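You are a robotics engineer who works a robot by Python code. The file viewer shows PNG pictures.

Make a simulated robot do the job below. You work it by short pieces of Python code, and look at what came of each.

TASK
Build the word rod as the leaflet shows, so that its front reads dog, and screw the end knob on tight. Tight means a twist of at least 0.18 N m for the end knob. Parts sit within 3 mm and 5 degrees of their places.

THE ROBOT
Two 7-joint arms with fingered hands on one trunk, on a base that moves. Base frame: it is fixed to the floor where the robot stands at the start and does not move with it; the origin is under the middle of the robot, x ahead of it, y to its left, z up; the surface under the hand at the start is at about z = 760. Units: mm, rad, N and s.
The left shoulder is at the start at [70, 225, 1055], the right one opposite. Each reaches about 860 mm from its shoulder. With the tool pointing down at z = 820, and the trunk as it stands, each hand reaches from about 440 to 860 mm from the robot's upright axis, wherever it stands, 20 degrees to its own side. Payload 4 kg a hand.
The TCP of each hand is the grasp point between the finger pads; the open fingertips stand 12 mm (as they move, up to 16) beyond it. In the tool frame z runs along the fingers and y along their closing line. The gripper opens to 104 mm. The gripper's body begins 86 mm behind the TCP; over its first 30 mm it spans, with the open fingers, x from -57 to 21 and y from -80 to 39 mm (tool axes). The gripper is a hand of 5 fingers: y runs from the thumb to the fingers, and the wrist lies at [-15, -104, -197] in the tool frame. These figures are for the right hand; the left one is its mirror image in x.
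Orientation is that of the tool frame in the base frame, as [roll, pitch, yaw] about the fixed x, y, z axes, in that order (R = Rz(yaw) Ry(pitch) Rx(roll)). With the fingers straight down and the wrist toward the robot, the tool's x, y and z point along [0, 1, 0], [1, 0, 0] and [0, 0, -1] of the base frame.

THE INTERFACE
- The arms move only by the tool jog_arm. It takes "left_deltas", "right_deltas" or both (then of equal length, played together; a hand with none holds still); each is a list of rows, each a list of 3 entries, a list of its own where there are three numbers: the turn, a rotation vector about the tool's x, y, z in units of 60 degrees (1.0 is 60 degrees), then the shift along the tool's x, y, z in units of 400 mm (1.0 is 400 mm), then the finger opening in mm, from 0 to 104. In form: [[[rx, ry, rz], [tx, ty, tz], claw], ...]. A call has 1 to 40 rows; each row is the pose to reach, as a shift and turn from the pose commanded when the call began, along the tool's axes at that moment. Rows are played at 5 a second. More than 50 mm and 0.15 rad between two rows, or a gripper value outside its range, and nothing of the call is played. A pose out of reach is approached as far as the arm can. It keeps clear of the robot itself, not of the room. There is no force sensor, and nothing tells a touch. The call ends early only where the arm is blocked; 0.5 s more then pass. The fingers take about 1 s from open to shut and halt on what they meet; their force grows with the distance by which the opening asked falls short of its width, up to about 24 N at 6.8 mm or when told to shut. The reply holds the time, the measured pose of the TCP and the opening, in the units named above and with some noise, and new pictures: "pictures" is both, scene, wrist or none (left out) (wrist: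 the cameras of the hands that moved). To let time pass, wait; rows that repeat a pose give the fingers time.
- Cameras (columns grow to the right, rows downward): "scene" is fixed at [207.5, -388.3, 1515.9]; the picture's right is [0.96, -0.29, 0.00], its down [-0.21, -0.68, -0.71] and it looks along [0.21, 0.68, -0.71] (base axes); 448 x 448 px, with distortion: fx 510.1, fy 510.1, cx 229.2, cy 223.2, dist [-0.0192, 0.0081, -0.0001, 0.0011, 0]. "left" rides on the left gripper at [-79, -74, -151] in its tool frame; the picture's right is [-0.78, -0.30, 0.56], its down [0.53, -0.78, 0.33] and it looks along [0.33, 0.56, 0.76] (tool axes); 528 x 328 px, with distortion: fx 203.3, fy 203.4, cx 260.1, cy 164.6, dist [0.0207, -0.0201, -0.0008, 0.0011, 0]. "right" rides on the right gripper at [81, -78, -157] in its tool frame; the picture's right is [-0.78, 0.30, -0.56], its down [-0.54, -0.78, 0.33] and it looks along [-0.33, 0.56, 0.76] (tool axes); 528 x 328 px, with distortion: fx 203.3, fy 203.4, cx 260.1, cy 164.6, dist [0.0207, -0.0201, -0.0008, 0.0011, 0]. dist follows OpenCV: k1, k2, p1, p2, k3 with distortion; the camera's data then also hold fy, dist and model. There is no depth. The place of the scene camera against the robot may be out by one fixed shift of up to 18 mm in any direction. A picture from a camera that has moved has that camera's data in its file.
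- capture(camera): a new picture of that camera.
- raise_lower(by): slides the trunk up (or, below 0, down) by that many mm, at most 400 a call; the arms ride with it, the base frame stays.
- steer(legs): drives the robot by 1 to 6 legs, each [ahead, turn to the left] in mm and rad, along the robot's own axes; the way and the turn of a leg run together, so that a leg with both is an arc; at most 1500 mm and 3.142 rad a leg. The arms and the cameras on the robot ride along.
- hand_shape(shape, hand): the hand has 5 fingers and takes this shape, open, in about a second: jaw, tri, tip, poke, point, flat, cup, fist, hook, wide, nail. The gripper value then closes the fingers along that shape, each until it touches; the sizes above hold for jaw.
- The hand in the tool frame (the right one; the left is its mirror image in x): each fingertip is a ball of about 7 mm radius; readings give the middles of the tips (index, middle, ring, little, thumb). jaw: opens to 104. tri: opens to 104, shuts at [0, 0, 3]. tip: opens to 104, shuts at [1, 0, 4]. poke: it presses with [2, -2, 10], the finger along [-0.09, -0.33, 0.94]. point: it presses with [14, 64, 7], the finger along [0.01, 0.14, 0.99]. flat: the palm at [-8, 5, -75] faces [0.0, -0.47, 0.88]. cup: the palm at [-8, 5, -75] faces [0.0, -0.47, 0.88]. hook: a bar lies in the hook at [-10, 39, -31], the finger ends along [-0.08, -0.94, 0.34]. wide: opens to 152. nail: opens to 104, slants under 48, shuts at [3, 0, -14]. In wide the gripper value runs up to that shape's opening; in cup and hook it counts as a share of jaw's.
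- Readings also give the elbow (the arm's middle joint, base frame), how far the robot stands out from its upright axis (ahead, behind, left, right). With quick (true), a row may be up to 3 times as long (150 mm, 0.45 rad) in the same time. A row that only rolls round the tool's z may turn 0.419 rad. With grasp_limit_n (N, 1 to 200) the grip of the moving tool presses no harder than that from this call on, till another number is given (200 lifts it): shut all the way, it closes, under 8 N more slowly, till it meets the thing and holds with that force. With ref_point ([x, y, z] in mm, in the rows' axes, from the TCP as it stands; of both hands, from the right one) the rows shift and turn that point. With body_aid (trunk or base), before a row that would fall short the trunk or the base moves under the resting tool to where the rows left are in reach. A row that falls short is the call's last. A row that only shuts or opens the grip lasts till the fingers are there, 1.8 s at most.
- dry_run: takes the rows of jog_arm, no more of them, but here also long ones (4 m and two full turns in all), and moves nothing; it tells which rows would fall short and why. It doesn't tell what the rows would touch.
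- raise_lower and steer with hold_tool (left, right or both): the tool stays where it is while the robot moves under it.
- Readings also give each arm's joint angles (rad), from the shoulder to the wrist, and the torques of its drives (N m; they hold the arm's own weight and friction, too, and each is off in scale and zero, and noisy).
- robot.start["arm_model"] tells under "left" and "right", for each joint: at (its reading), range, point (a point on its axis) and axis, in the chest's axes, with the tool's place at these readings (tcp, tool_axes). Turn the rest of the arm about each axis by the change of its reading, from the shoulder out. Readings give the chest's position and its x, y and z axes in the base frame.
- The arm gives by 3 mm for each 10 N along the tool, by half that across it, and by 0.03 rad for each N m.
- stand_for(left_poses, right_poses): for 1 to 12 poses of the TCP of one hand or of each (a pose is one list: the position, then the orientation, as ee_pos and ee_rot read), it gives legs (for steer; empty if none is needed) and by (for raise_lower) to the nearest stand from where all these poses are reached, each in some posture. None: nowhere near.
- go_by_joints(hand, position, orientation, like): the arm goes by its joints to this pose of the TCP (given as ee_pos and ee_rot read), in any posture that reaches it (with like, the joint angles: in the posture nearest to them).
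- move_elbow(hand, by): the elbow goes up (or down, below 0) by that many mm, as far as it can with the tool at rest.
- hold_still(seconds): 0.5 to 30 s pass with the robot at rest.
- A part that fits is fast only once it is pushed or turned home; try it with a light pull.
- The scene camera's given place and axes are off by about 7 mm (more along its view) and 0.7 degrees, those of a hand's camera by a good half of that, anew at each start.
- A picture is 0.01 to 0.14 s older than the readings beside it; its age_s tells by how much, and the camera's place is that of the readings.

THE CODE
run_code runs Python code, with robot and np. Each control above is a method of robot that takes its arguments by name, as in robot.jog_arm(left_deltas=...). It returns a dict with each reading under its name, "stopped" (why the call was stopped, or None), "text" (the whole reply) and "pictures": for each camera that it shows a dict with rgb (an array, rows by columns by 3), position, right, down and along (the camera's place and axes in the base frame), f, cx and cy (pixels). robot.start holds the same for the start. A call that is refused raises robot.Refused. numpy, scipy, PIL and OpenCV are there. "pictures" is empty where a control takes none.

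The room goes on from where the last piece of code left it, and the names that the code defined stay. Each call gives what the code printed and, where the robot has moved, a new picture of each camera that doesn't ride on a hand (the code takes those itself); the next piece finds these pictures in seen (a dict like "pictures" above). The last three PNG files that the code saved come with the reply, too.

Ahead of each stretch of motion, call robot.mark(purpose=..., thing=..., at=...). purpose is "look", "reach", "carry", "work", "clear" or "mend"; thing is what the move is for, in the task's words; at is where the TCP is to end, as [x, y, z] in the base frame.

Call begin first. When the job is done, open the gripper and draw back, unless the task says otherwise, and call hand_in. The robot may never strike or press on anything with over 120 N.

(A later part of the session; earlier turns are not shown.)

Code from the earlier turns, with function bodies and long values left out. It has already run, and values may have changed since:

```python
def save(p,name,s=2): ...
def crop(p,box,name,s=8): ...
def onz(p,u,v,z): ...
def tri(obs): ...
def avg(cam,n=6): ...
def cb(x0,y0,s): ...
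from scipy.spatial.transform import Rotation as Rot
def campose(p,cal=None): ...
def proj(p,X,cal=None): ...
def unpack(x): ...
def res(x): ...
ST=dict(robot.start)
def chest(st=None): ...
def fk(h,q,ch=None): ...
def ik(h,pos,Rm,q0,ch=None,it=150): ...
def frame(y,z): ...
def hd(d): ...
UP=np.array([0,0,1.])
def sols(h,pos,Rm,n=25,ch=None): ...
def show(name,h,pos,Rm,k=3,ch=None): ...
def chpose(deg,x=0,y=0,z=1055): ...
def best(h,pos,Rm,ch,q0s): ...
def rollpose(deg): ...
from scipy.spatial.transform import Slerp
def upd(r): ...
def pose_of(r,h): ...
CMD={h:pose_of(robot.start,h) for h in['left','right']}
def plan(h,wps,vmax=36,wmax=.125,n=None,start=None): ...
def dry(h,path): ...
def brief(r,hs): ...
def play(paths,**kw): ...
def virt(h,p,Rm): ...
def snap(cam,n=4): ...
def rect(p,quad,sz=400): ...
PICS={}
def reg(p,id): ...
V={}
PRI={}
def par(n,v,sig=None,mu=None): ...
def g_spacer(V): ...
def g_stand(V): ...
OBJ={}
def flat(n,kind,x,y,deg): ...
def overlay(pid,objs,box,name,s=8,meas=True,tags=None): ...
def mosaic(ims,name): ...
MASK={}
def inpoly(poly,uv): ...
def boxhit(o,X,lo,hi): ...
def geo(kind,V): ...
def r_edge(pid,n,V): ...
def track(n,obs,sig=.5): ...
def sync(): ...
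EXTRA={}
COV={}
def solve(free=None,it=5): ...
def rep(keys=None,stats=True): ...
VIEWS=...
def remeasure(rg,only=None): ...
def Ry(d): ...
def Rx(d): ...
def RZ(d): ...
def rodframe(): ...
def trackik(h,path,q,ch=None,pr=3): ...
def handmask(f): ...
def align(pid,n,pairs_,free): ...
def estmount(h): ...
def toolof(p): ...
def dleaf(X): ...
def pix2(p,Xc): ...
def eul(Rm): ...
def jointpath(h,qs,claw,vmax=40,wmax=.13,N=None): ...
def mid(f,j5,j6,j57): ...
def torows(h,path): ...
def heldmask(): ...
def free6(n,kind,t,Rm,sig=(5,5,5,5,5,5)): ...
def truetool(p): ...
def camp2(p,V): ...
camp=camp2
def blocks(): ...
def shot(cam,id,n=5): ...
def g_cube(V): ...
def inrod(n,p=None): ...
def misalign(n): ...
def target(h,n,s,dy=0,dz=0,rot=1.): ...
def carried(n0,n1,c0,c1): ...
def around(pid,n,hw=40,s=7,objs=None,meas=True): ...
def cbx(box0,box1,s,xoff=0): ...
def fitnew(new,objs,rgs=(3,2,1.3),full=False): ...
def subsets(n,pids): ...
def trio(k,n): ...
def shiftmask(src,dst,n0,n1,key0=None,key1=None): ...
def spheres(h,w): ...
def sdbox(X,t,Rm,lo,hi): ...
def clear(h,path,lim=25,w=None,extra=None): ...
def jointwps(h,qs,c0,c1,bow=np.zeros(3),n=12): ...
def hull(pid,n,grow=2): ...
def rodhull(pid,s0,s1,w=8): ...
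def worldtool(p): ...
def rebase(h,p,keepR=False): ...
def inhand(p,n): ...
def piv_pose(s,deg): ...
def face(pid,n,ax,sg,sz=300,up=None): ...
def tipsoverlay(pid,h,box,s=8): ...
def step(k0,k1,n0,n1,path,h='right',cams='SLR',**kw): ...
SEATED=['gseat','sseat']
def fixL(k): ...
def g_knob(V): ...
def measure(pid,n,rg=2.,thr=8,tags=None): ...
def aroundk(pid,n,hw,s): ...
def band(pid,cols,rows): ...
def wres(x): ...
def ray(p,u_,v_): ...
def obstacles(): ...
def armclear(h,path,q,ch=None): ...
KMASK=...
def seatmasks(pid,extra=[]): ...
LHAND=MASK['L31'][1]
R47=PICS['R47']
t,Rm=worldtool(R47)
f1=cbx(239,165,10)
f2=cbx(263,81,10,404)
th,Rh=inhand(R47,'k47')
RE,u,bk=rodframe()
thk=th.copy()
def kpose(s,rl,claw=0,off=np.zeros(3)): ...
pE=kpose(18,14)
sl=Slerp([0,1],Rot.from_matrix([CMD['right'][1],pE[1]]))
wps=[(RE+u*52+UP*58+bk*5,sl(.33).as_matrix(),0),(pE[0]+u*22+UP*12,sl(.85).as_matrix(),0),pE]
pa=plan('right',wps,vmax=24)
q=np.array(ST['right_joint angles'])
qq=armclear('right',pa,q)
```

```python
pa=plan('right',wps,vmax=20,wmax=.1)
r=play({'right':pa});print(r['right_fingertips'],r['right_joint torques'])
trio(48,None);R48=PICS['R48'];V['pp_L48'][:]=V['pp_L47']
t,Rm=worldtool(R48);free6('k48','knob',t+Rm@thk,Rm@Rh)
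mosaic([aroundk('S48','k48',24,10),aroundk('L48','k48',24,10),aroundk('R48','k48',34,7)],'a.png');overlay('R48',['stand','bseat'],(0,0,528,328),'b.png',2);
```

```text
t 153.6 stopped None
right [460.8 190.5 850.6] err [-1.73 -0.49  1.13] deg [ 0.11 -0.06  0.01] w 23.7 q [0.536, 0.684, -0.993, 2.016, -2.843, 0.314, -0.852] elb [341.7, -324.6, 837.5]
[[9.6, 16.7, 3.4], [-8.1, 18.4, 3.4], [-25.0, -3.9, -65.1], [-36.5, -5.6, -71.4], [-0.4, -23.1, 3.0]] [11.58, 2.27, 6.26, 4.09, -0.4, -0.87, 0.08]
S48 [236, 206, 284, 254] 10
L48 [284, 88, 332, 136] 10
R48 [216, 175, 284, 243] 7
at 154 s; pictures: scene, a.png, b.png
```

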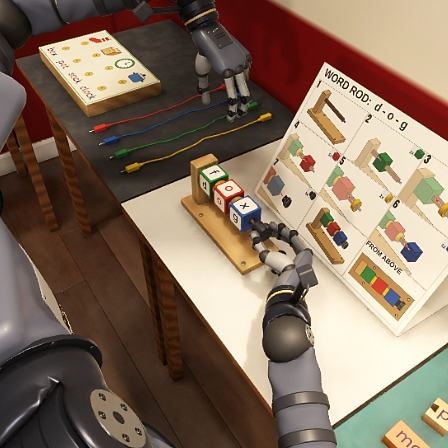

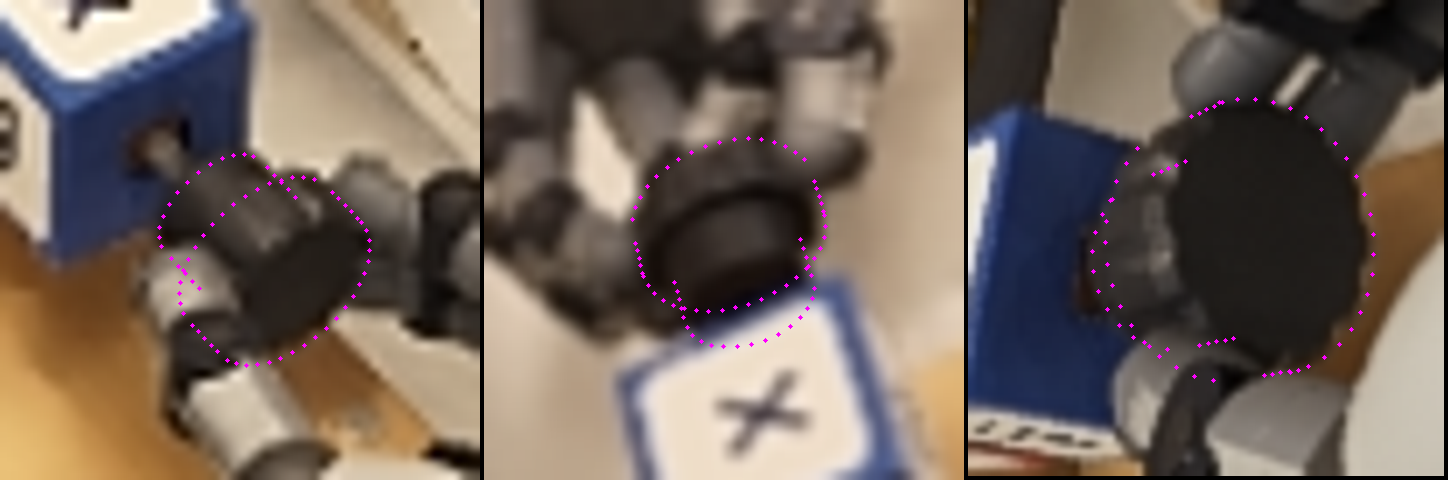

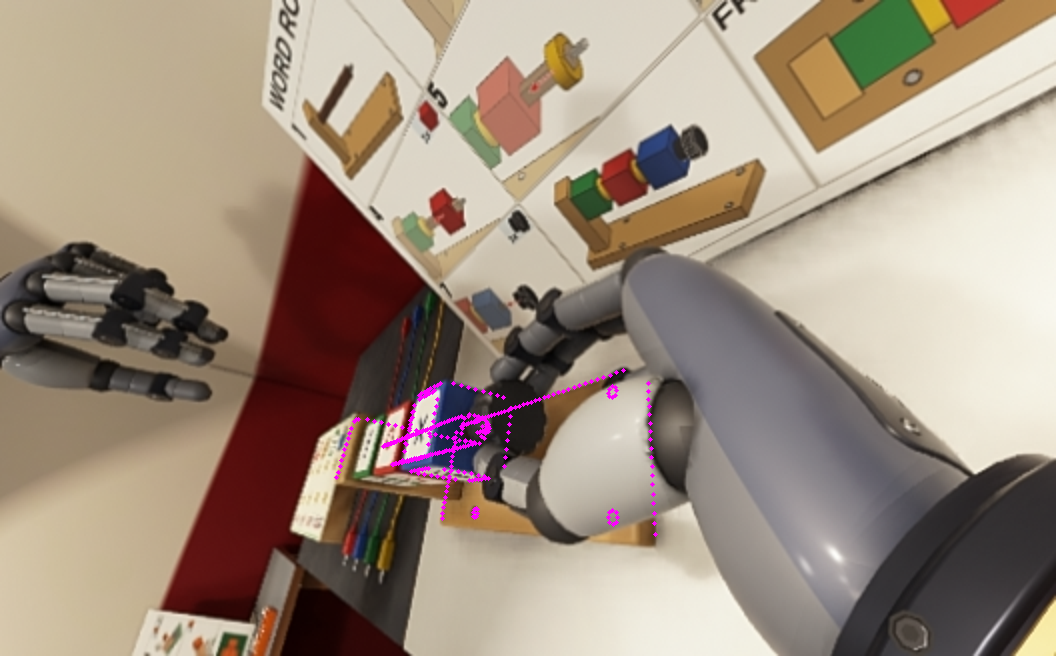

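```python
f1=cbx(236,206,10);f2=cbx(284,88,10,484)
MASK['S48','k48']=[[f1(*q) for q in[(125,260),(175,240),(235,280),(255,345),(340,450),(230,480),(150,400)]],[f1(*q) for q in[(330,150),(480,160),(480,350),(355,310),(378,245),(330,185)]]]
MASK['L48']=[LHAND];MASK['L48','k48']=[hull('L48','bseat',0),[f2(*q) for q in[(484,0),(900,0),(880,170),(825,195),(800,150),(740,145),(680,160),(640,215),(650,270),(690,345),(600,345),(484,280)]]]
MASK['R48']=KMASK
for pid in['S48','L48','R48']: seatmasks(pid,['k48'])
MASK['L48','bseat']=MASK['L48','bseat'];VIEWS.update({'S48':['k48','bseat','rseat'],'L48':['k48','stand','gseat','rseat','bseat'],'R48':['k48','stand','bseat','rseat']})
def knobin(n):
    t,Rm=inrod(n);return t,np.degrees(Rm[1:,2])
def tie(n,pid,sp=.35,sr=.6):
    def f(V):
        o,M=camp(PICS[pid],V);t,Rm=OBJ[n][1](V,None);return np.r_[(M.T@(t-o)-KC[0])/sp,np.degrees(M.T@Rm[:,2]-KC[1])/sr]
    EXTRA['tie_'+n]=(f,[n,'pp_'+pid,PICS[pid]['odo']])
o,M=camp(R47,V);t,Rm=OBJ['k47'][1](V,None);KC=(M.T@(t-o),M.T@Rm[:,2])
tie('k48','R48')
fitnew(['S48','L48','R48'],['k48'],(2.5,2,1.3));print(knobin('k48'),COV['k48'],inhand(R48,'k48')[0])
sv=EXTRA.pop('tie_k48');k_=V['k48'].copy();solve(['k48'],3);print('untied',knobin('k48'));V['k48']=k_;EXTRA['tie_k48']=sv
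mosaic([aroundk('S48','k48',24,10),aroundk('L48','k48',24,10),overlay('R48',['k48','bseat'],(196,175,284,255),None,6)],'a.png')
```

```text
{'S48/k48': (31, 0.18), 'S48/bseat': (91, 0.13), 'S48/rseat': (90, 0.18), 'L48/k48': (15, 0.15), 'L48/stand': (42, 0.13), 'L48/gseat': (60, 0.17), 'L48/rseat': (56, 0.12), 'L48/bseat': (47, 0.13), 'R48/k48': (27, 0.27), 'R48/stand': (30, 0.36), 'R48/bseat': (45, 0.13), 'R48/rseat': (40, 0.1)}
(array([18.12, -1.07,  1.47]), array([-0.03, -0.31])) [1.05 3.21 0.47 0.16 0.24 0.21] [-0.93 -2.01 21.92]
untied (array([18.07, -0.84,  1.49]), array([-0.88, -0.12]))
S48 [236, 205, 284, 253] 10
L48 [284, 88, 332, 136] 10
at 154 s; pictures: a.png
```

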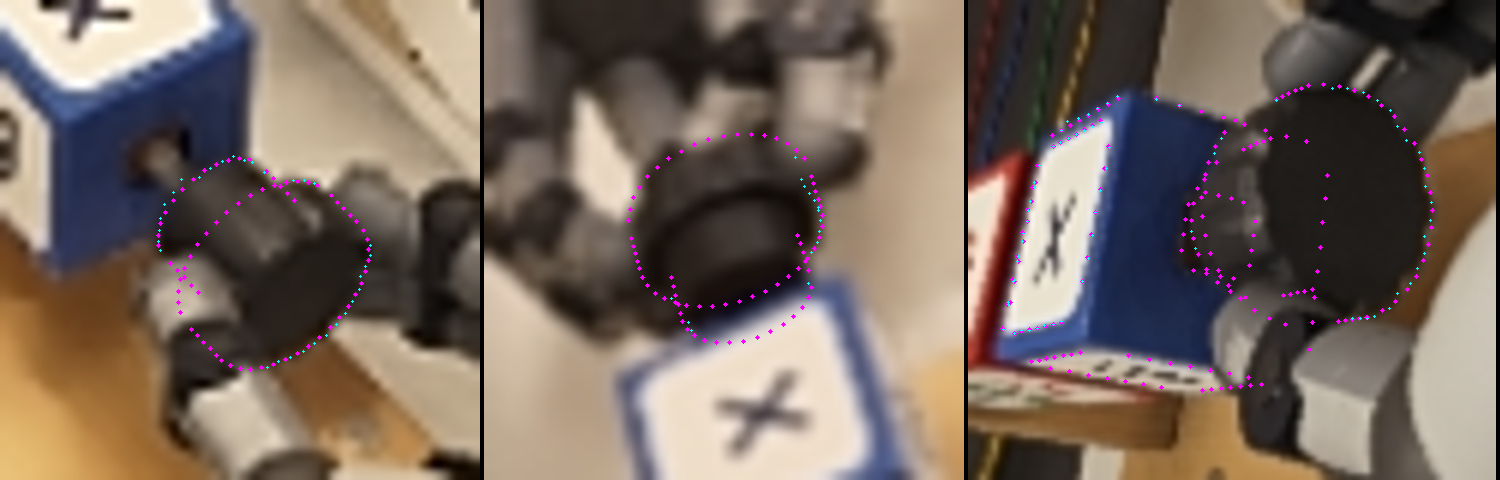

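```python
def kfit(k,k0,s_guess=None):
    n=f'k{k}';trio(k,None);V[f'pp_L{k}'][:]=V['pp_L47'];Rp=PICS[f'R{k}'];o,M=camp(Rp,V);ts,Rs=OBJ['stand'][1](V,None)
    t,Rm=worldtool(Rp);free6(n,'knob',t+Rm@thk,Rm@Rh);return n
t,ang=knobin('k48');p0,R0_=CMD['right'];corr=-bk*t[1]-UP*t[2]
path=[(p0+corr+u*(s_-t[0]),R0_,0) for s_ in(16,13.5,11.8,10.5,9.5)]
r=play({'right':path});print(r['right_fingertips'],r['right_joint torques'])
kfit(49,48)
for c_ in'SL': shiftmask(f'{c_}48',f'{c_}49','k48','k49',(f'{c_}48','k48'),(f'{c_}49','k49'))
MASK['L49']=[LHAND];MASK['R49']=KMASK;MASK['L49','k49'][0]=hull('L49','bseat',0)
for c_ in'SLR': seatmasks(f'{c_}49',['k49']);VIEWS[f'{c_}49']=['k49']+VIEWS[f'{c_}48'][1:]
tie('k49','R49',.8,1.5)
fitnew(['S49','L49','R49'],['k49'],(2.5,2,1.3));print(knobin('k49'),inhand(PICS['R49'],'k49')[0])
mosaic([aroundk('S49','k49',24,10),aroundk('L49','k49',24,10),overlay('R49',['k49','bseat'],(196,175,284,255),None,6)],'a.png')
```

```text
t 154.9 stopped None
right [459.2 199.2 848. ] err [-1.98 -0.37  0.01] deg [ 0.09 -0.01  0.06] w 23.7 q [0.476, 0.62, -0.918, 1.998, -2.719, 0.344, -1.037] elb [330.4, -315.0, 815.2]
[[9.6, 16.7, 3.4], [-8.1, 18.4, 3.4], [-25.0, -3.9, -65.1], [-36.5, -5.6, -71.4], [-0.4, -23.1, 3.0]] [11.88, 1.63, 6.51, 4.1, -0.29, -0.84, 0.05]
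{'S49/k49': (29, 0.17), 'S49/bseat': (91, 0.12), 'S49/rseat': (90, 0.18), 'L49/k49': (5, 0.07), 'L49/stand': (43, 0.12), 'L49/gseat': (60, 0.13), 'L49/rseat': (58, 0.12), 'L49/bseat': (47, 0.16), 'R49/k49': (27, 0.24), 'R49/stand': (29, 0.24), 'R49/bseat': (44, 0.14), 'R49/rseat': (39, 0.15)}
(array([9.49, 1.03, 0.5 ]), array([-0.7 , -0.13])) [-0.73 -2.06 21.57]
S49 [234, 202, 282, 250] 10
L49 [284, 92, 332, 140] 10
at 155 s; pictures: scene, a.png
```

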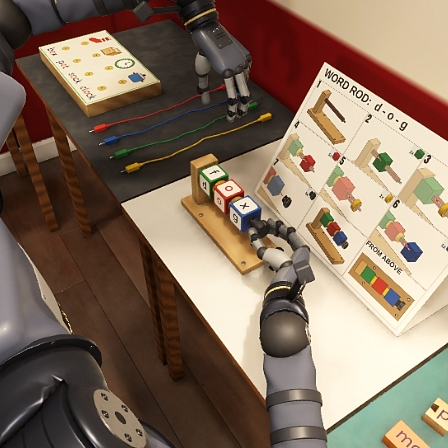

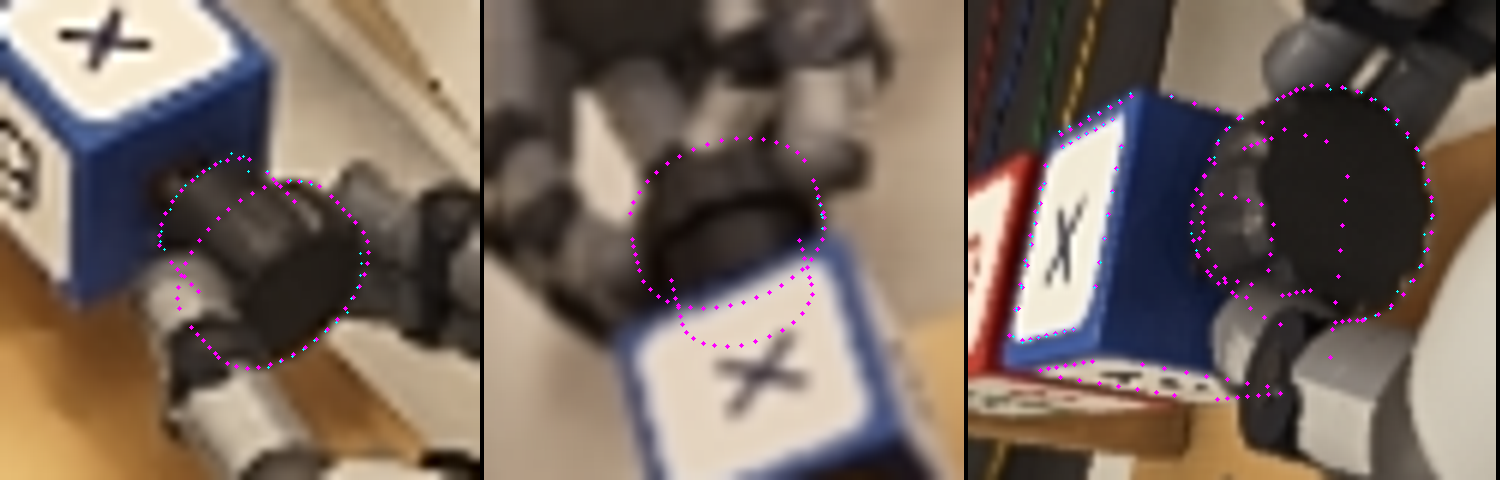

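```python
def kstep(k,k0,path,**kw):
    r=play({'right':path},**kw);print(r['right_fingertips'],r['right_joint torques']);kfit(k,k0);n=f'k{k}'
    for c_ in'SL': shiftmask(f'{c_}{k0}',f'{c_}{k}',f'k{k0}',n,(f'{c_}{k0}',f'k{k0}'),(f'{c_}{k}',n))
    MASK[f'L{k}']=[LHAND];MASK[f'R{k}']=KMASK;MASK[f'L{k}',n][0]=hull(f'L{k}','bseat',0)
    for c_ in'SLR': seatmasks(f'{c_}{k}',[n]);VIEWS[f'{c_}{k}']=[n]+VIEWS[f'{c_}{k0}'][1:]
    tie(n,f'R{k}',.8,1.5)
    fitnew([f'{c_}{k}' for c_ in'SLR'],[n],(2.5,2,1.3));print(knobin(n),inhand(PICS[f'R{k}'],n)[0])
    mosaic([aroundk(f'S{k}',n,24,10),aroundk(f'L{k}',n,24,10),overlay(f'R{k}',[n,'bseat'],(196,175,284,255),None,6)],'a.png');return r
t,ang=knobin('k49');p0,R0_=CMD['right'];corr=(-bk*t[1]-UP*t[2])*.85
r=kstep(50,49,[(p0+corr+u*(s_-t[0]),R0_,0) for s_ in(8.8,7.3,6)])
```

```text
t 155.9 stopped None
right [457.2 202.1 848.6] err [-2.17 -0.58  1.03] deg [ 0.17 -0.1  -0.06] w 23.6 q [0.438, 0.583, -0.871, 2.0, -2.662, 0.374, -1.134] elb [318.2, -309.7, 806.5]
[[9.6, 16.7, 3.4], [-8.1, 18.4, 3.4], [-25.0, -3.9, -65.1], [-36.5, -5.6, -71.4], [-0.4, -23.1, 3.0]] [10.94, 1.08, 5.39, 4.39, -0.38, -0.68, 0.06]
{'S50/k50': (30, 0.13), 'S50/bseat': (80, 0.15), 'S50/rseat': (90, 0.18), 'L50/k50': (5, 0.11), 'L50/stand': (42, 0.13), 'L50/gseat': (59, 0.13), 'L50/rseat': (58, 0.12), 'L50/bseat': (45, 0.16), 'R50/k50': (27, 0.2), 'R50/stand': (30, 0.27), 'R50/bseat': (44, 0.14), 'R50/rseat': (39, 0.1)}
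(array([5.26, 0.21, 0.52]), array([-0.66, -0.81])) [-0.66 -1.94 21.72]
S50 [232, 201, 280, 249] 10
L50 [285, 94, 333, 142] 10
at 156 s; pictures: scene, a.png
```

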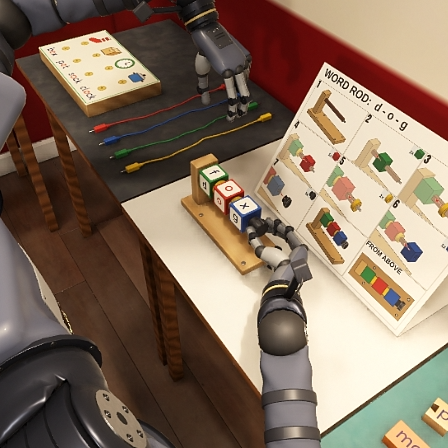

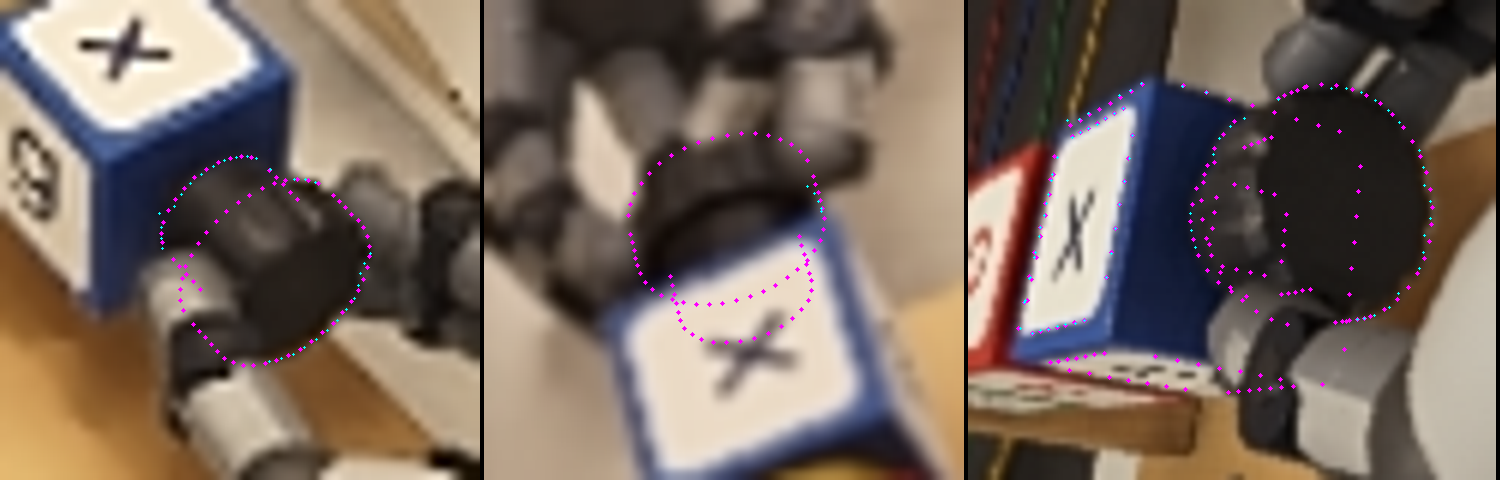

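```python
import inspect
from PIL import Image
Image.fromarray(PICS['S50']['rgb']).resize((896,896),Image.LANCZOS).save('a.png')
Image.fromarray(PICS['L50']['rgb']).resize((1056,656),Image.LANCZOS).save('b.png')
Image.fromarray(PICS['R50']['rgb']).resize((1056,656),Image.LANCZOS).save('c.png')
off0=CMD['right'][0]-kpose(5.3,14)[0];print(off0,off0@u,off0@bk,thk)
```

```text
[ 0.35 -0.51 -1.9 ] 0.587179043128087 0.19432339332314458 [-1.36 -1.94 21.63]
at 156 s; pictures: a.png, b.png, c.png
```

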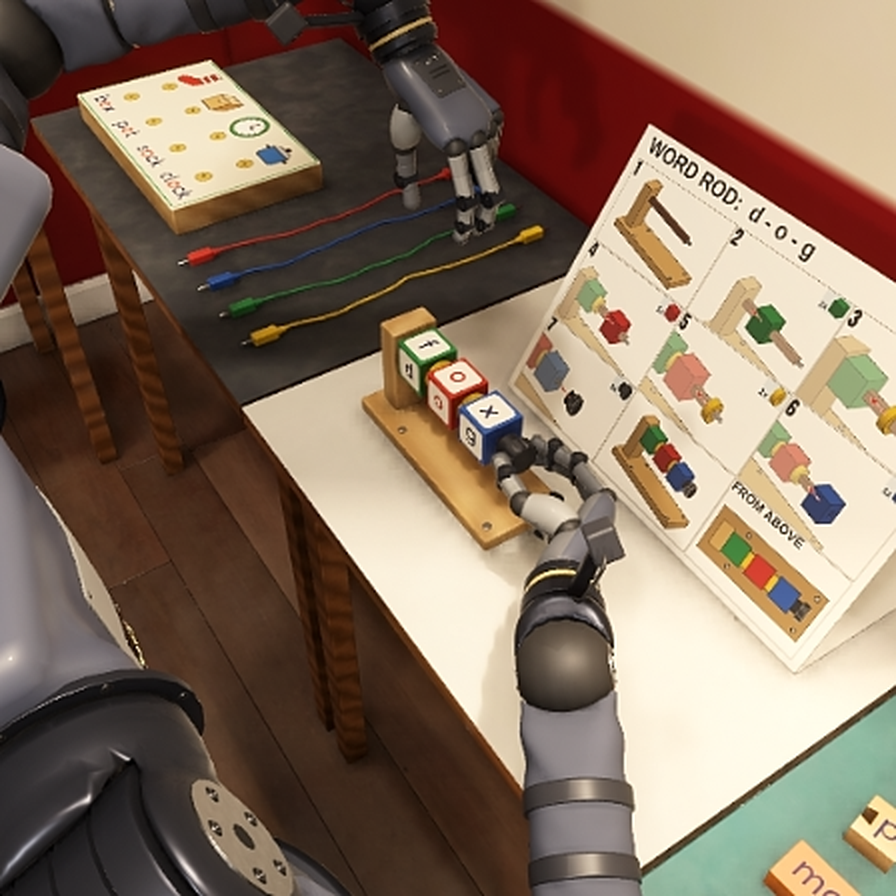

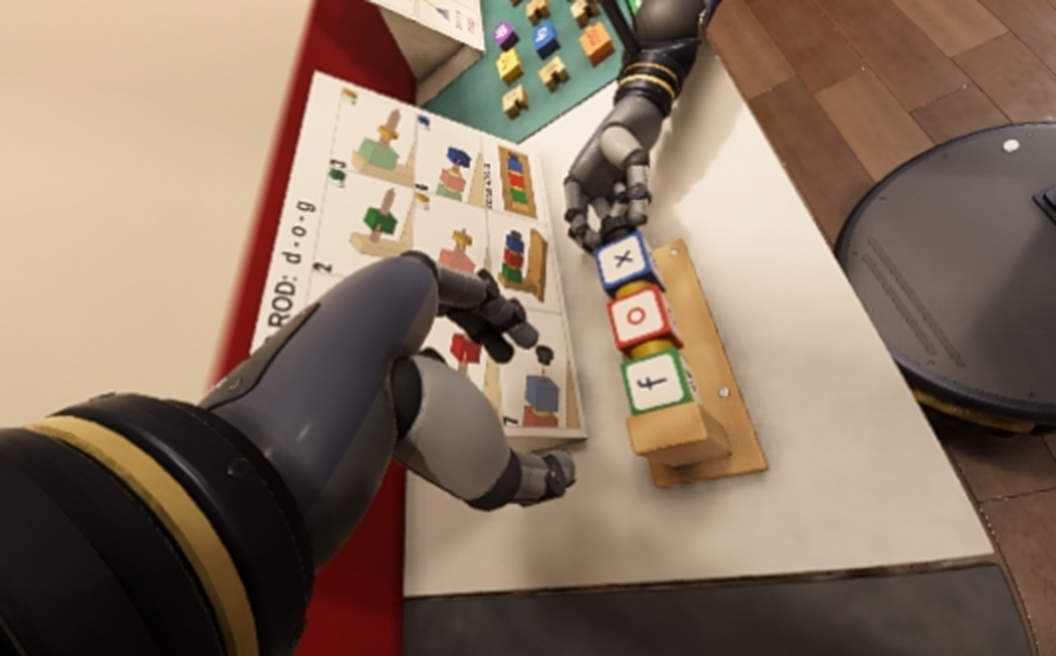

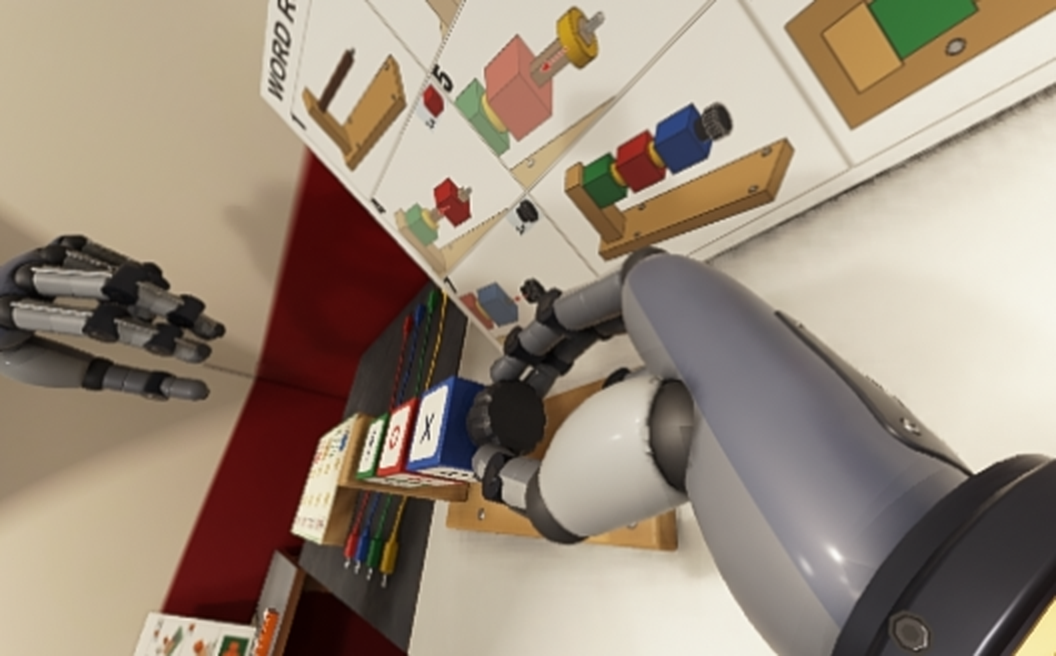

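```python
def stroke(r0,r1,s0,s1,claw,off,step=7.5,front=1.0):
    T=abs(r1-r0)/step;ramp=min(2.,T/2);N=int(np.ceil(T+ramp));t=np.arange(1,N+1)/N;f=ramp/(T+ramp);v=1/(1-f)
    ss=np.where(t<f,v*t*t/(2*f),np.where(t>1-f,1-v*(1-t)**2/(2*f),v*(t-f/2)))
    return [kpose(s0+(s1-s0)*min(1,x/front),r0+(r1-r0)*x,claw,off) for x in ss]
P=stroke(14,120,5.3,2.8,0,off0,front=.5)
print(len(P));clear('right',P,40,w=24);q=armclear('right',P,np.array(ST['right_joint angles']));dry('right',P)
```

```text
17
clearance {'rod': (3.3, 'row', 16, 'sph', 14), 'plate': (24.0, 'row', 13, 'sph', 4), 'parts': (11.5, 'row', 8, 'sph', 0), 'table': (24.9, 'row', 1, 'sph', 13), 'leaflet': (20.0, 'row', 16, 'sph', 21)}
arm clearance {'table': (29.5, 0)} q [ 0.83  0.44 -0.82  1.59 -1.37  1.36 -0.43]
every row is in reach
right fingertips at the last pose, as now bent (base frame): [[454.0, 208.0, 826.0], [439.0, 204.0, 833.0], [454.0, 137.0, 861.0], [446.0, 128.0, 868.0], [466.0, 211.0, 865.0]]
at 156 s; pictures: scene
```

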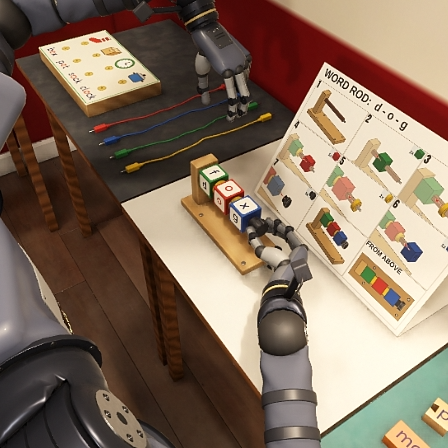

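```python
robot.mark(purpose='work',thing='end knob',at=P[-1][0].round().tolist())
r=play({'right':P},grasp_limit_n=16)
print(r['right_fingertips'],r['right_joint torques'],r['right_joint angles'],r['right_elbow'])
trio(51,None)
t,Rm=worldtool(PICS['R51']);d=t+Rm@thk-RE;print('hub by hand',d@u,d@bk,d[2])
Image.fromarray(PICS['S51']['rgb'][150:330,180:360]).resize((900,900),Image.LANCZOS).save('a.png')
Image.fromarray(PICS['L51']['rgb'][60:200,250:390]).resize((840,840),Image.LANCZOS).save('b.png')
Image.fromarray(PICS['R51']['rgb']).resize((1056,656),Image.LANCZOS).save('c.png')
```

```text
t 159.6 stopped None
right [456.7 202.6 845. ] err [-0.05 -1.93  0.64] deg [ 0.05 -0.38 -0.17] w 24.1 q [0.796, 0.422, -0.775, 1.602, -1.408, 1.389, -0.419] elb [397.7, -231.7, 854.2]
[[8.8, 15.7, 4.1], [-8.6, 18.1, 2.8], [-25.0, -3.9, -65.1], [-36.5, -5.6, -71.4], [-0.3, -23.7, 2.7]] [13.88, -1.71, 3.17, 4.02, 0.99, 0.18, 0.17] [0.796, 0.422, -0.775, 1.602, -1.408, 1.389, -0.419] [397.7, -231.7, 854.2]
hub by hand 4.587155664517665 -0.26327591831916275 0.4734548654561195
at 160 s; pictures: scene, a.png, b.png, c.png
```

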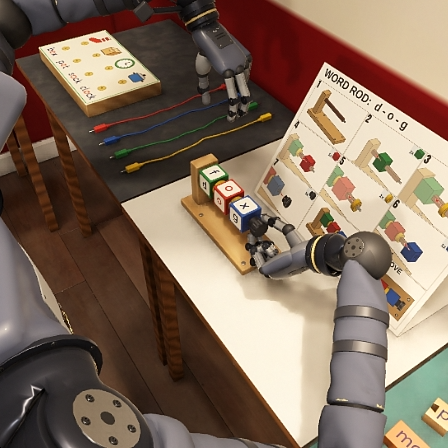

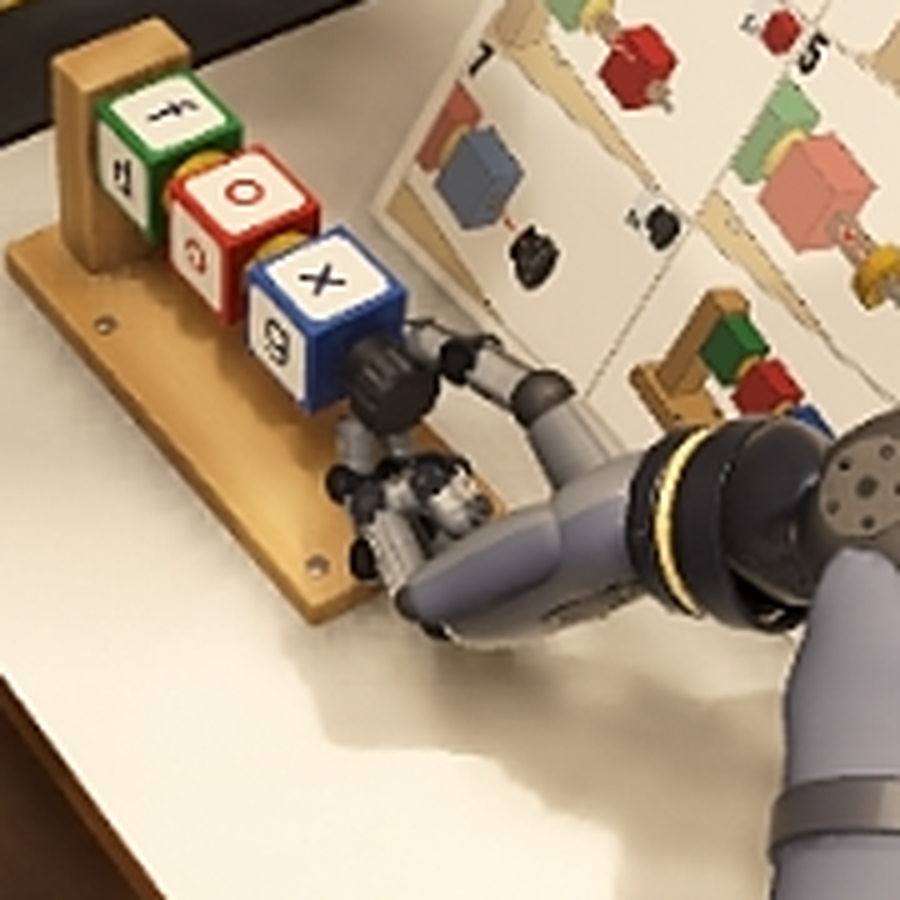

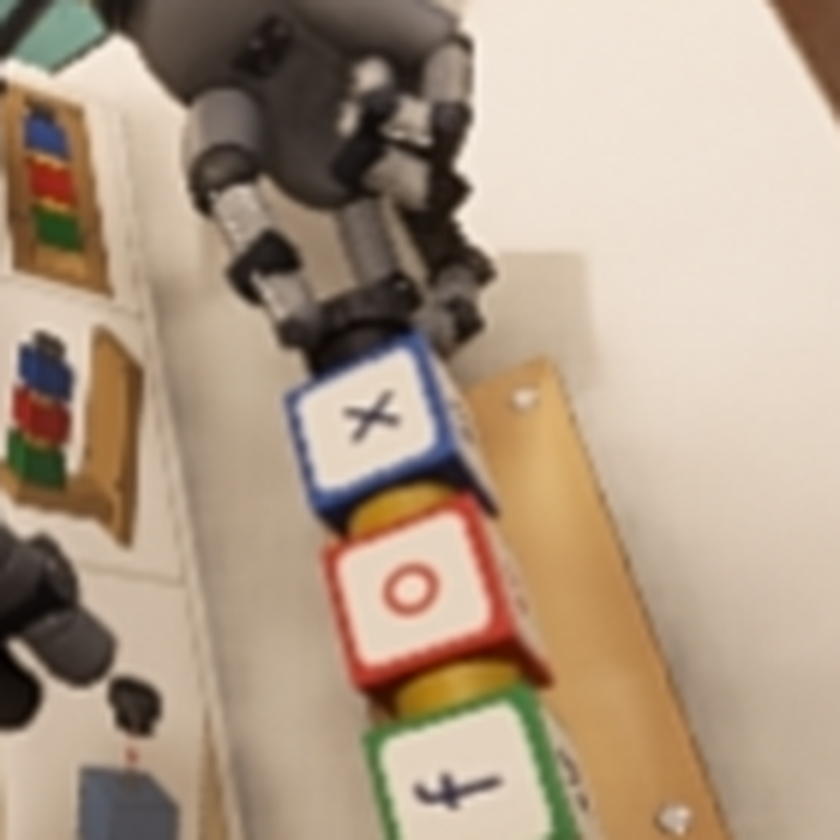

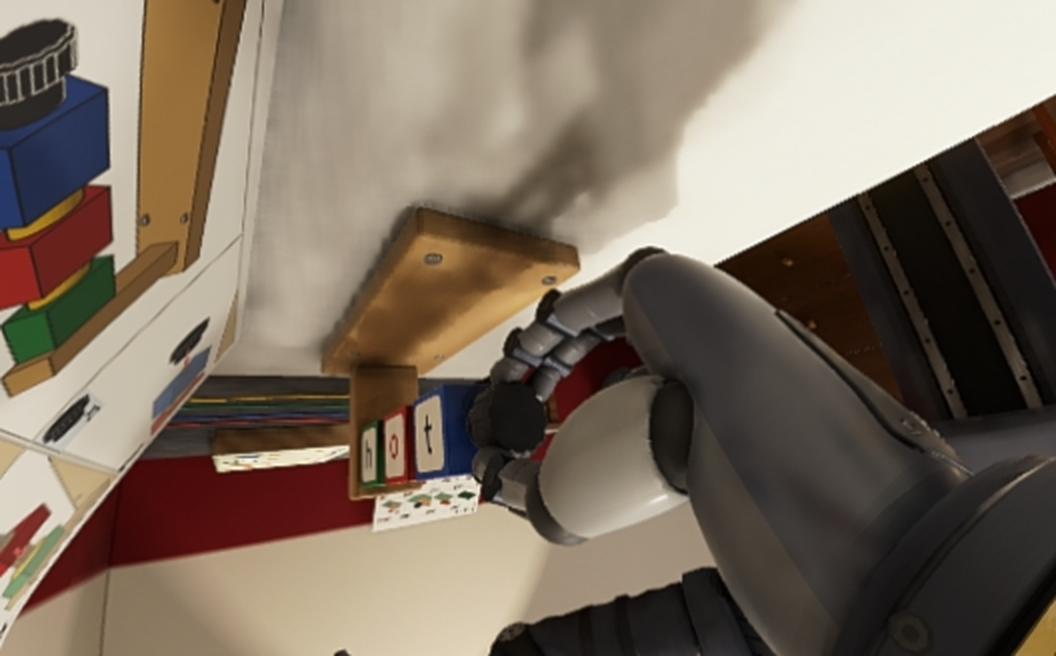

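```python
def hubhand(pid):
    t,Rm=worldtool(PICS[pid]);d=t+Rm@thk-RE;return np.round([d@u,d@bk,d[2]],2)
def avgread(n=6):
    X=[];T=[]
    for i in range(n):
        r=robot.capture(camera='scene')
        if 'right_ee_pos' in r: X.append(r['right_ee_pos']);T.append(r['right_joint torques'])
    return (np.mean(X,0),np.mean(T,0)) if X else None
print(avgread())
P=[kpose(s,120,0,off0) for s in (4.2,5.6,6.6)]
robot.mark(purpose='work',thing='end knob',at=P[-1][0].round().tolist())
r=play({'right':P})
print(r['right_fingertips'],r['right_joint torques'])
trio(52,None);print(hubhand('R51'),hubhand('R52'));print(avgread())
mosaic([np.array(Image.fromarray(PICS[k]['rgb'][200:250,230:280]).resize((500,500),Image.LANCZOS)) for k in('S51','S52')],'a.png')
mosaic([np.array(Image.fromarray(PICS[k]['rgb'][175:255,196:284]).resize((528,480),Image.LANCZOS)) for k in('R51','R52')],'b.png')
```

```text
None
t 160.4 stopped None
right [455.4 202.5 845.5] err [-2.4   1.62  1.14] deg [0.03 0.03 0.01] w 23.9 q [0.796, 0.424, -0.773, 1.597, -1.4, 1.395, -0.424] elb [397.7, -231.7, 854.2]
[[8.8, 15.7, 4.1], [-8.6, 18.1, 2.8], [-25.0, -3.9, -65.1], [-36.5, -5.6, -71.4], [-0.3, -23.7, 2.7]] [14.64, 0.93, 5.66, 3.46, 0.85, 0.46, 0.13]
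[ 4.59 -0.26  0.47] [ 4.63  0.7  -0.27]
None
at 160 s; pictures: scene, a.png, b.png
```

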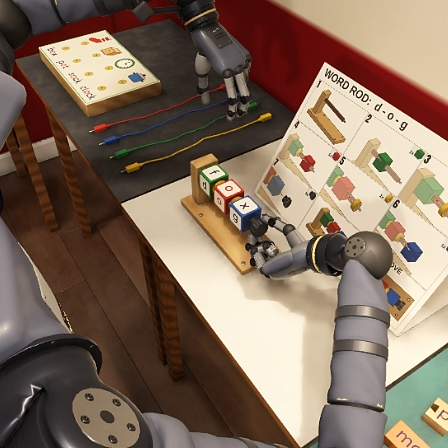

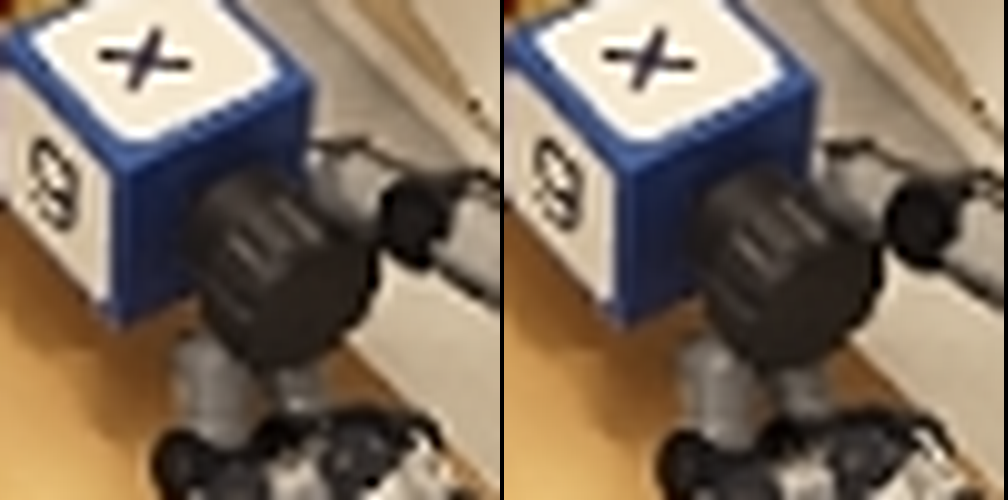

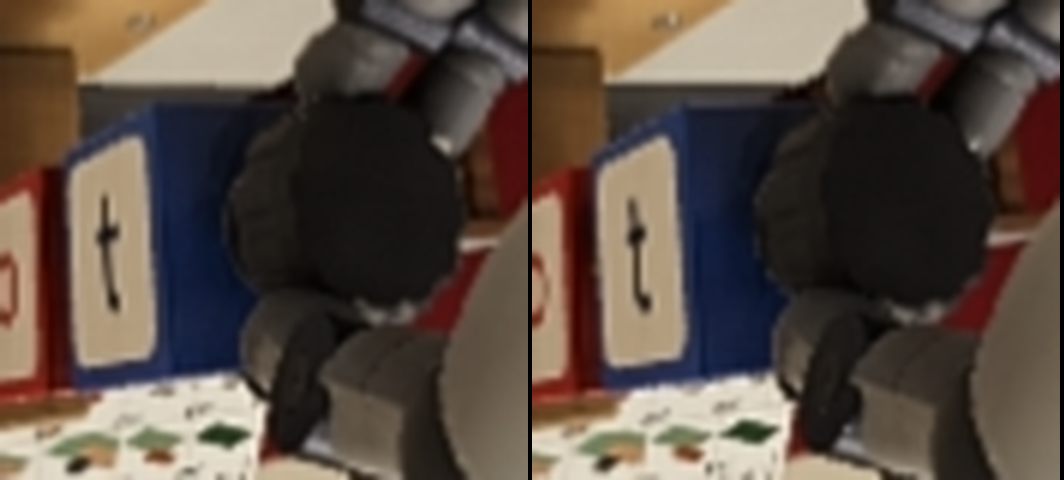

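```python
SK=4.5
off1=off0-u*(off0@u)+u*0.3
P=[kpose(SK,120,0,off1),kpose(SK,120,48,off1)]+stroke(120,13,SK,SK,48,off1,step=8.2)
P=[(p,R_,c) for p,R_,c in P]
P[-2]=(P[-2][0],P[-2][1],46);P[-1]=(P[-1][0],P[-1][1],43)
clear('right',P[1:],30);armclear('right',P,np.array(ST['right_joint angles']))
robot.mark(purpose='work',thing='end knob',at=P[-1][0].round().tolist())
r=play({'right':P})
print(r['right_fingertips'],r['right_joint torques'])
trio(53,None);print(hubhand('R53'))
mosaic([np.array(Image.fromarray(PICS[k]['rgb'][200:250,230:280]).resize((500,500),Image.LANCZOS)) for k in('S50','S52','S53')],'a.png')
mosaic([np.array(Image.fromarray(PICS[k]['rgb'][175:255,196:284]).resize((528,480),Image.LANCZOS)) for k in('R50','R53')],'b.png')
```

```text
clearance {'rod': (13.6, 'row', 10, 'sph', 14), 'plate': (18.2, 'row', 3, 'sph', 2), 'parts': (12.9, 'row', 11, 'sph', 14), 'table': (24.9, 'row', 13, 'sph', 13), 'leaflet': (20.0, 'row', 0, 'sph', 21)}
arm clearance {'table': (25.3, 17)} q [ 0.42  0.57 -0.85  1.99 -2.64  0.36 -1.18]
t 165.3 stopped None
right [457.8 203.2 847.7] err [-1.26 -0.52  0.1 ] deg [-0.12  0.2   0.25] w 43.1 q [0.401, 0.555, -0.826, 1.995, -2.594, 0.382, -1.248] elb [307.0, -300.2, 797.8]
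[[7.6, 28.0, 4.0], [-9.3, 28.7, 3.8], [-25.1, -6.9, -55.4], [-35.8, -8.0, -61.2], [0.0, -28.6, 2.4]] [11.15, 1.21, 5.25, 4.87, -0.22, -1.03, 0.11]
[ 5.89 -0.66 -1.73]
at 165 s; pictures: scene, a.png, b.png
```

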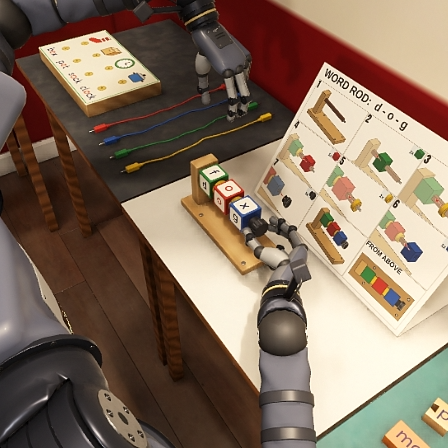

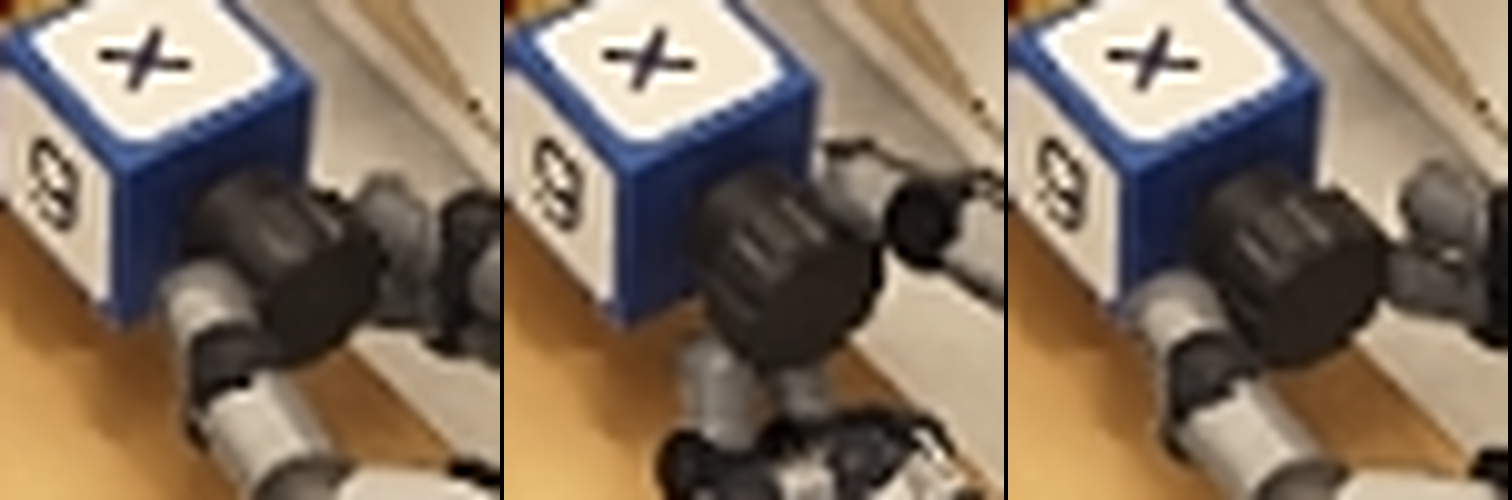

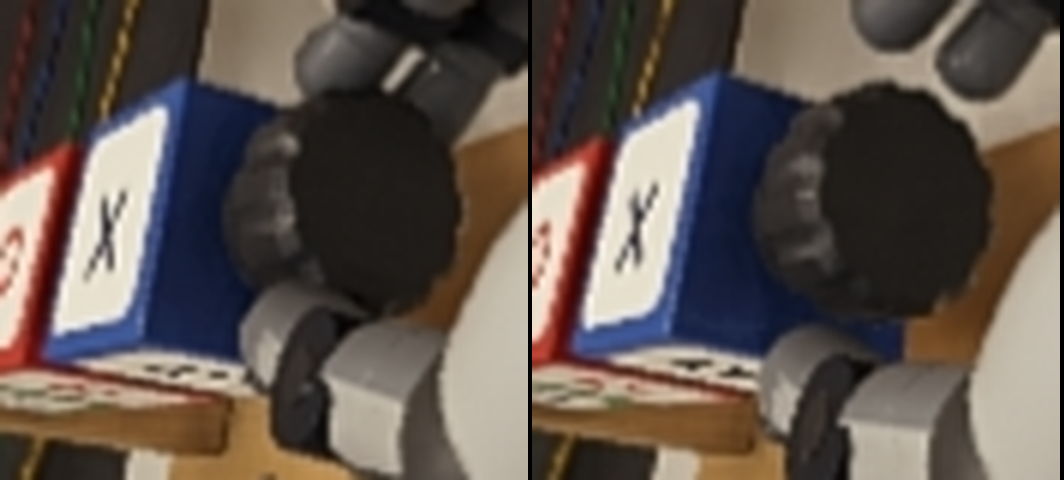

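```python
def scrop(k): return np.array(Image.fromarray(PICS[k]['rgb'][200:250,230:280]).resize((400,400),Image.LANCZOS))
def rcrop(k,g=1.):
    a=np.array(Image.fromarray(PICS[k]['rgb'][175:255,196:284]).resize((440,400),Image.LANCZOS))/255.
    return (a**g*255).astype(np.uint8)
p0,R0=CMD['right']
P=[(p0,R0,0)]+stroke(13,121,SK,SK-.8,0,off1)
robot.mark(purpose='work',thing='end knob',at=P[-1][0].round().tolist())
r=play({'right':P},grasp_limit_n=16)
print(r['right_fingertips'],r['right_joint torques'])
trio(54,None);print(hubhand('R54'))
mosaic([scrop(k) for k in('S52','S53','S54')],'a.png')
mosaic([rcrop(k,.6) for k in('R52','R54')],'b.png')
```

```text
t 169.8 stopped None
right [455.6 204.2 846.7] err [-1.28  0.27  2.35] deg [ 0.1  -0.03 -0.02] w 25.7 q [0.768, 0.38, -0.712, 1.587, -1.438, 1.447, -0.405] elb [388.8, -221.6, 847.2]
[[8.2, 17.7, 3.6], [-8.7, 17.3, 3.2], [-25.3, -5.5, -64.9], [-36.8, -6.3, -70.1], [-1.1, -23.6, 2.8]] [15.15, -0.36, 5.14, 2.98, 0.31, -0.28, 0.27]
[4.61 0.5  0.16]
at 170 s; pictures: scene, a.png, b.png
```

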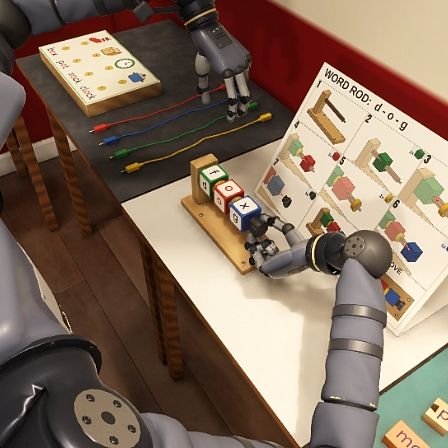

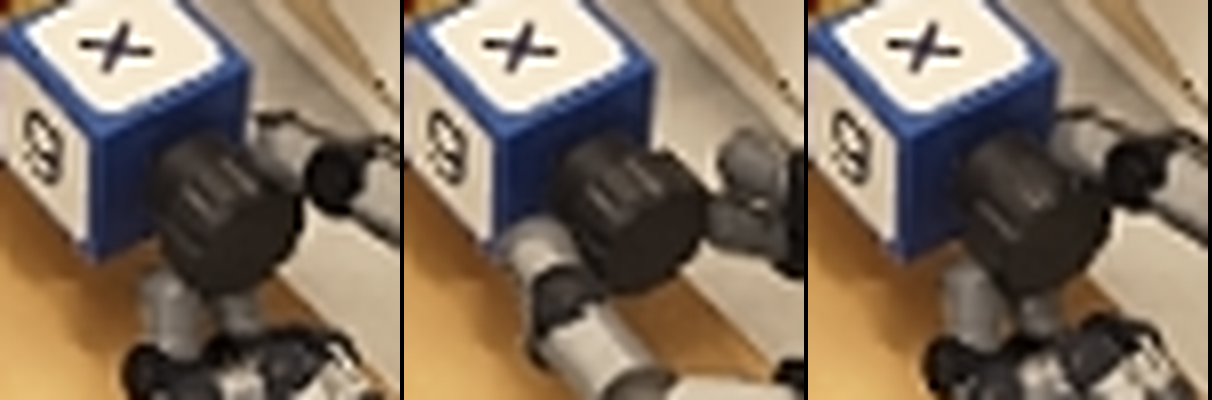

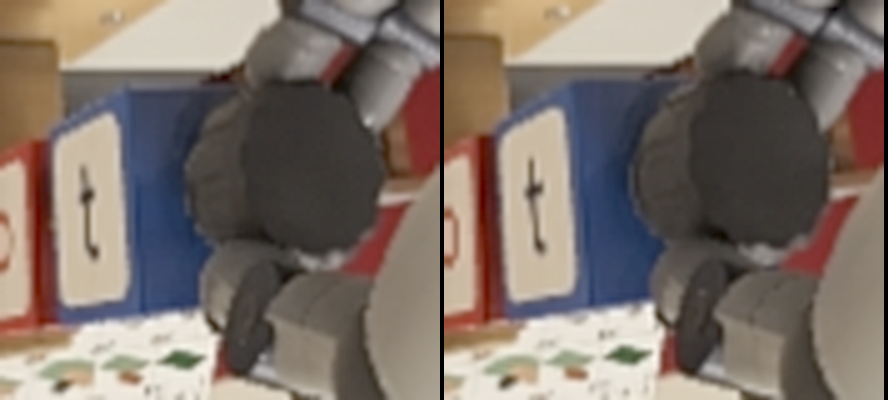

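```python
t50,R50_=OBJ['k50'][1](V,None)
ax50=inrod('k50');print(ax50[0])
def kaxis(k,s_guess,show=True):
    n=f'a{k}';pid=f'R{k}'
    ts,Rs=OBJ['stand'][1](V,None)
    t=t50+Rs[:,0]*(s_guess-ax50[0][0])
    par(n,np.zeros(3),[3,.5,.5])
    OBJ[n]=('knob',lambda V,p,t=t,n=n:(t+Rs@V[n],R50_),[n])
    MASK[pid]=KMASK;seatmasks(pid,[n]);VIEWS[pid]=[n,'stand','bseat','rseat']
    fitnew([pid],[n],(3,2,1.3,1.3));print(k,inrod(n)[0].round(2))
    return overlay(pid,[n,'bseat','rseat'],(186,175,284,255),None,5)
mosaic([kaxis(51,4.6),kaxis(52,4.6)],'a.png');mosaic([kaxis(53,4.6),kaxis(54,4.0)],'b.png')
```

```text
[5.26 0.21 0.52]
{'R51/a51': (29, 0.29), 'R51/stand': (127, 0.19), 'R51/bseat': (51, 0.21), 'R51/rseat': (44, 0.16)}
51 [3.21 0.15 0.61]
{'R52/a52': (29, 0.32), 'R52/stand': (138, 0.14), 'R52/bseat': (51, 0.21), 'R52/rseat': (44, 0.14)}
52 [3.56 0.24 0.54]
{'R53/a53': (27, 0.26), 'R53/stand': (27, 0.24), 'R53/bseat': (40, 0.14), 'R53/rseat': (40, 0.1)}
53 [4.45 0.09 0.32]
{'R54/a54': (28, 0.18), 'R54/stand': (140, 0.26), 'R54/bseat': (49, 0.2), 'R54/rseat': (44, 0.14)}
54 [3.22 0.49 0.63]
at 170 s; pictures: a.png, b.png
```

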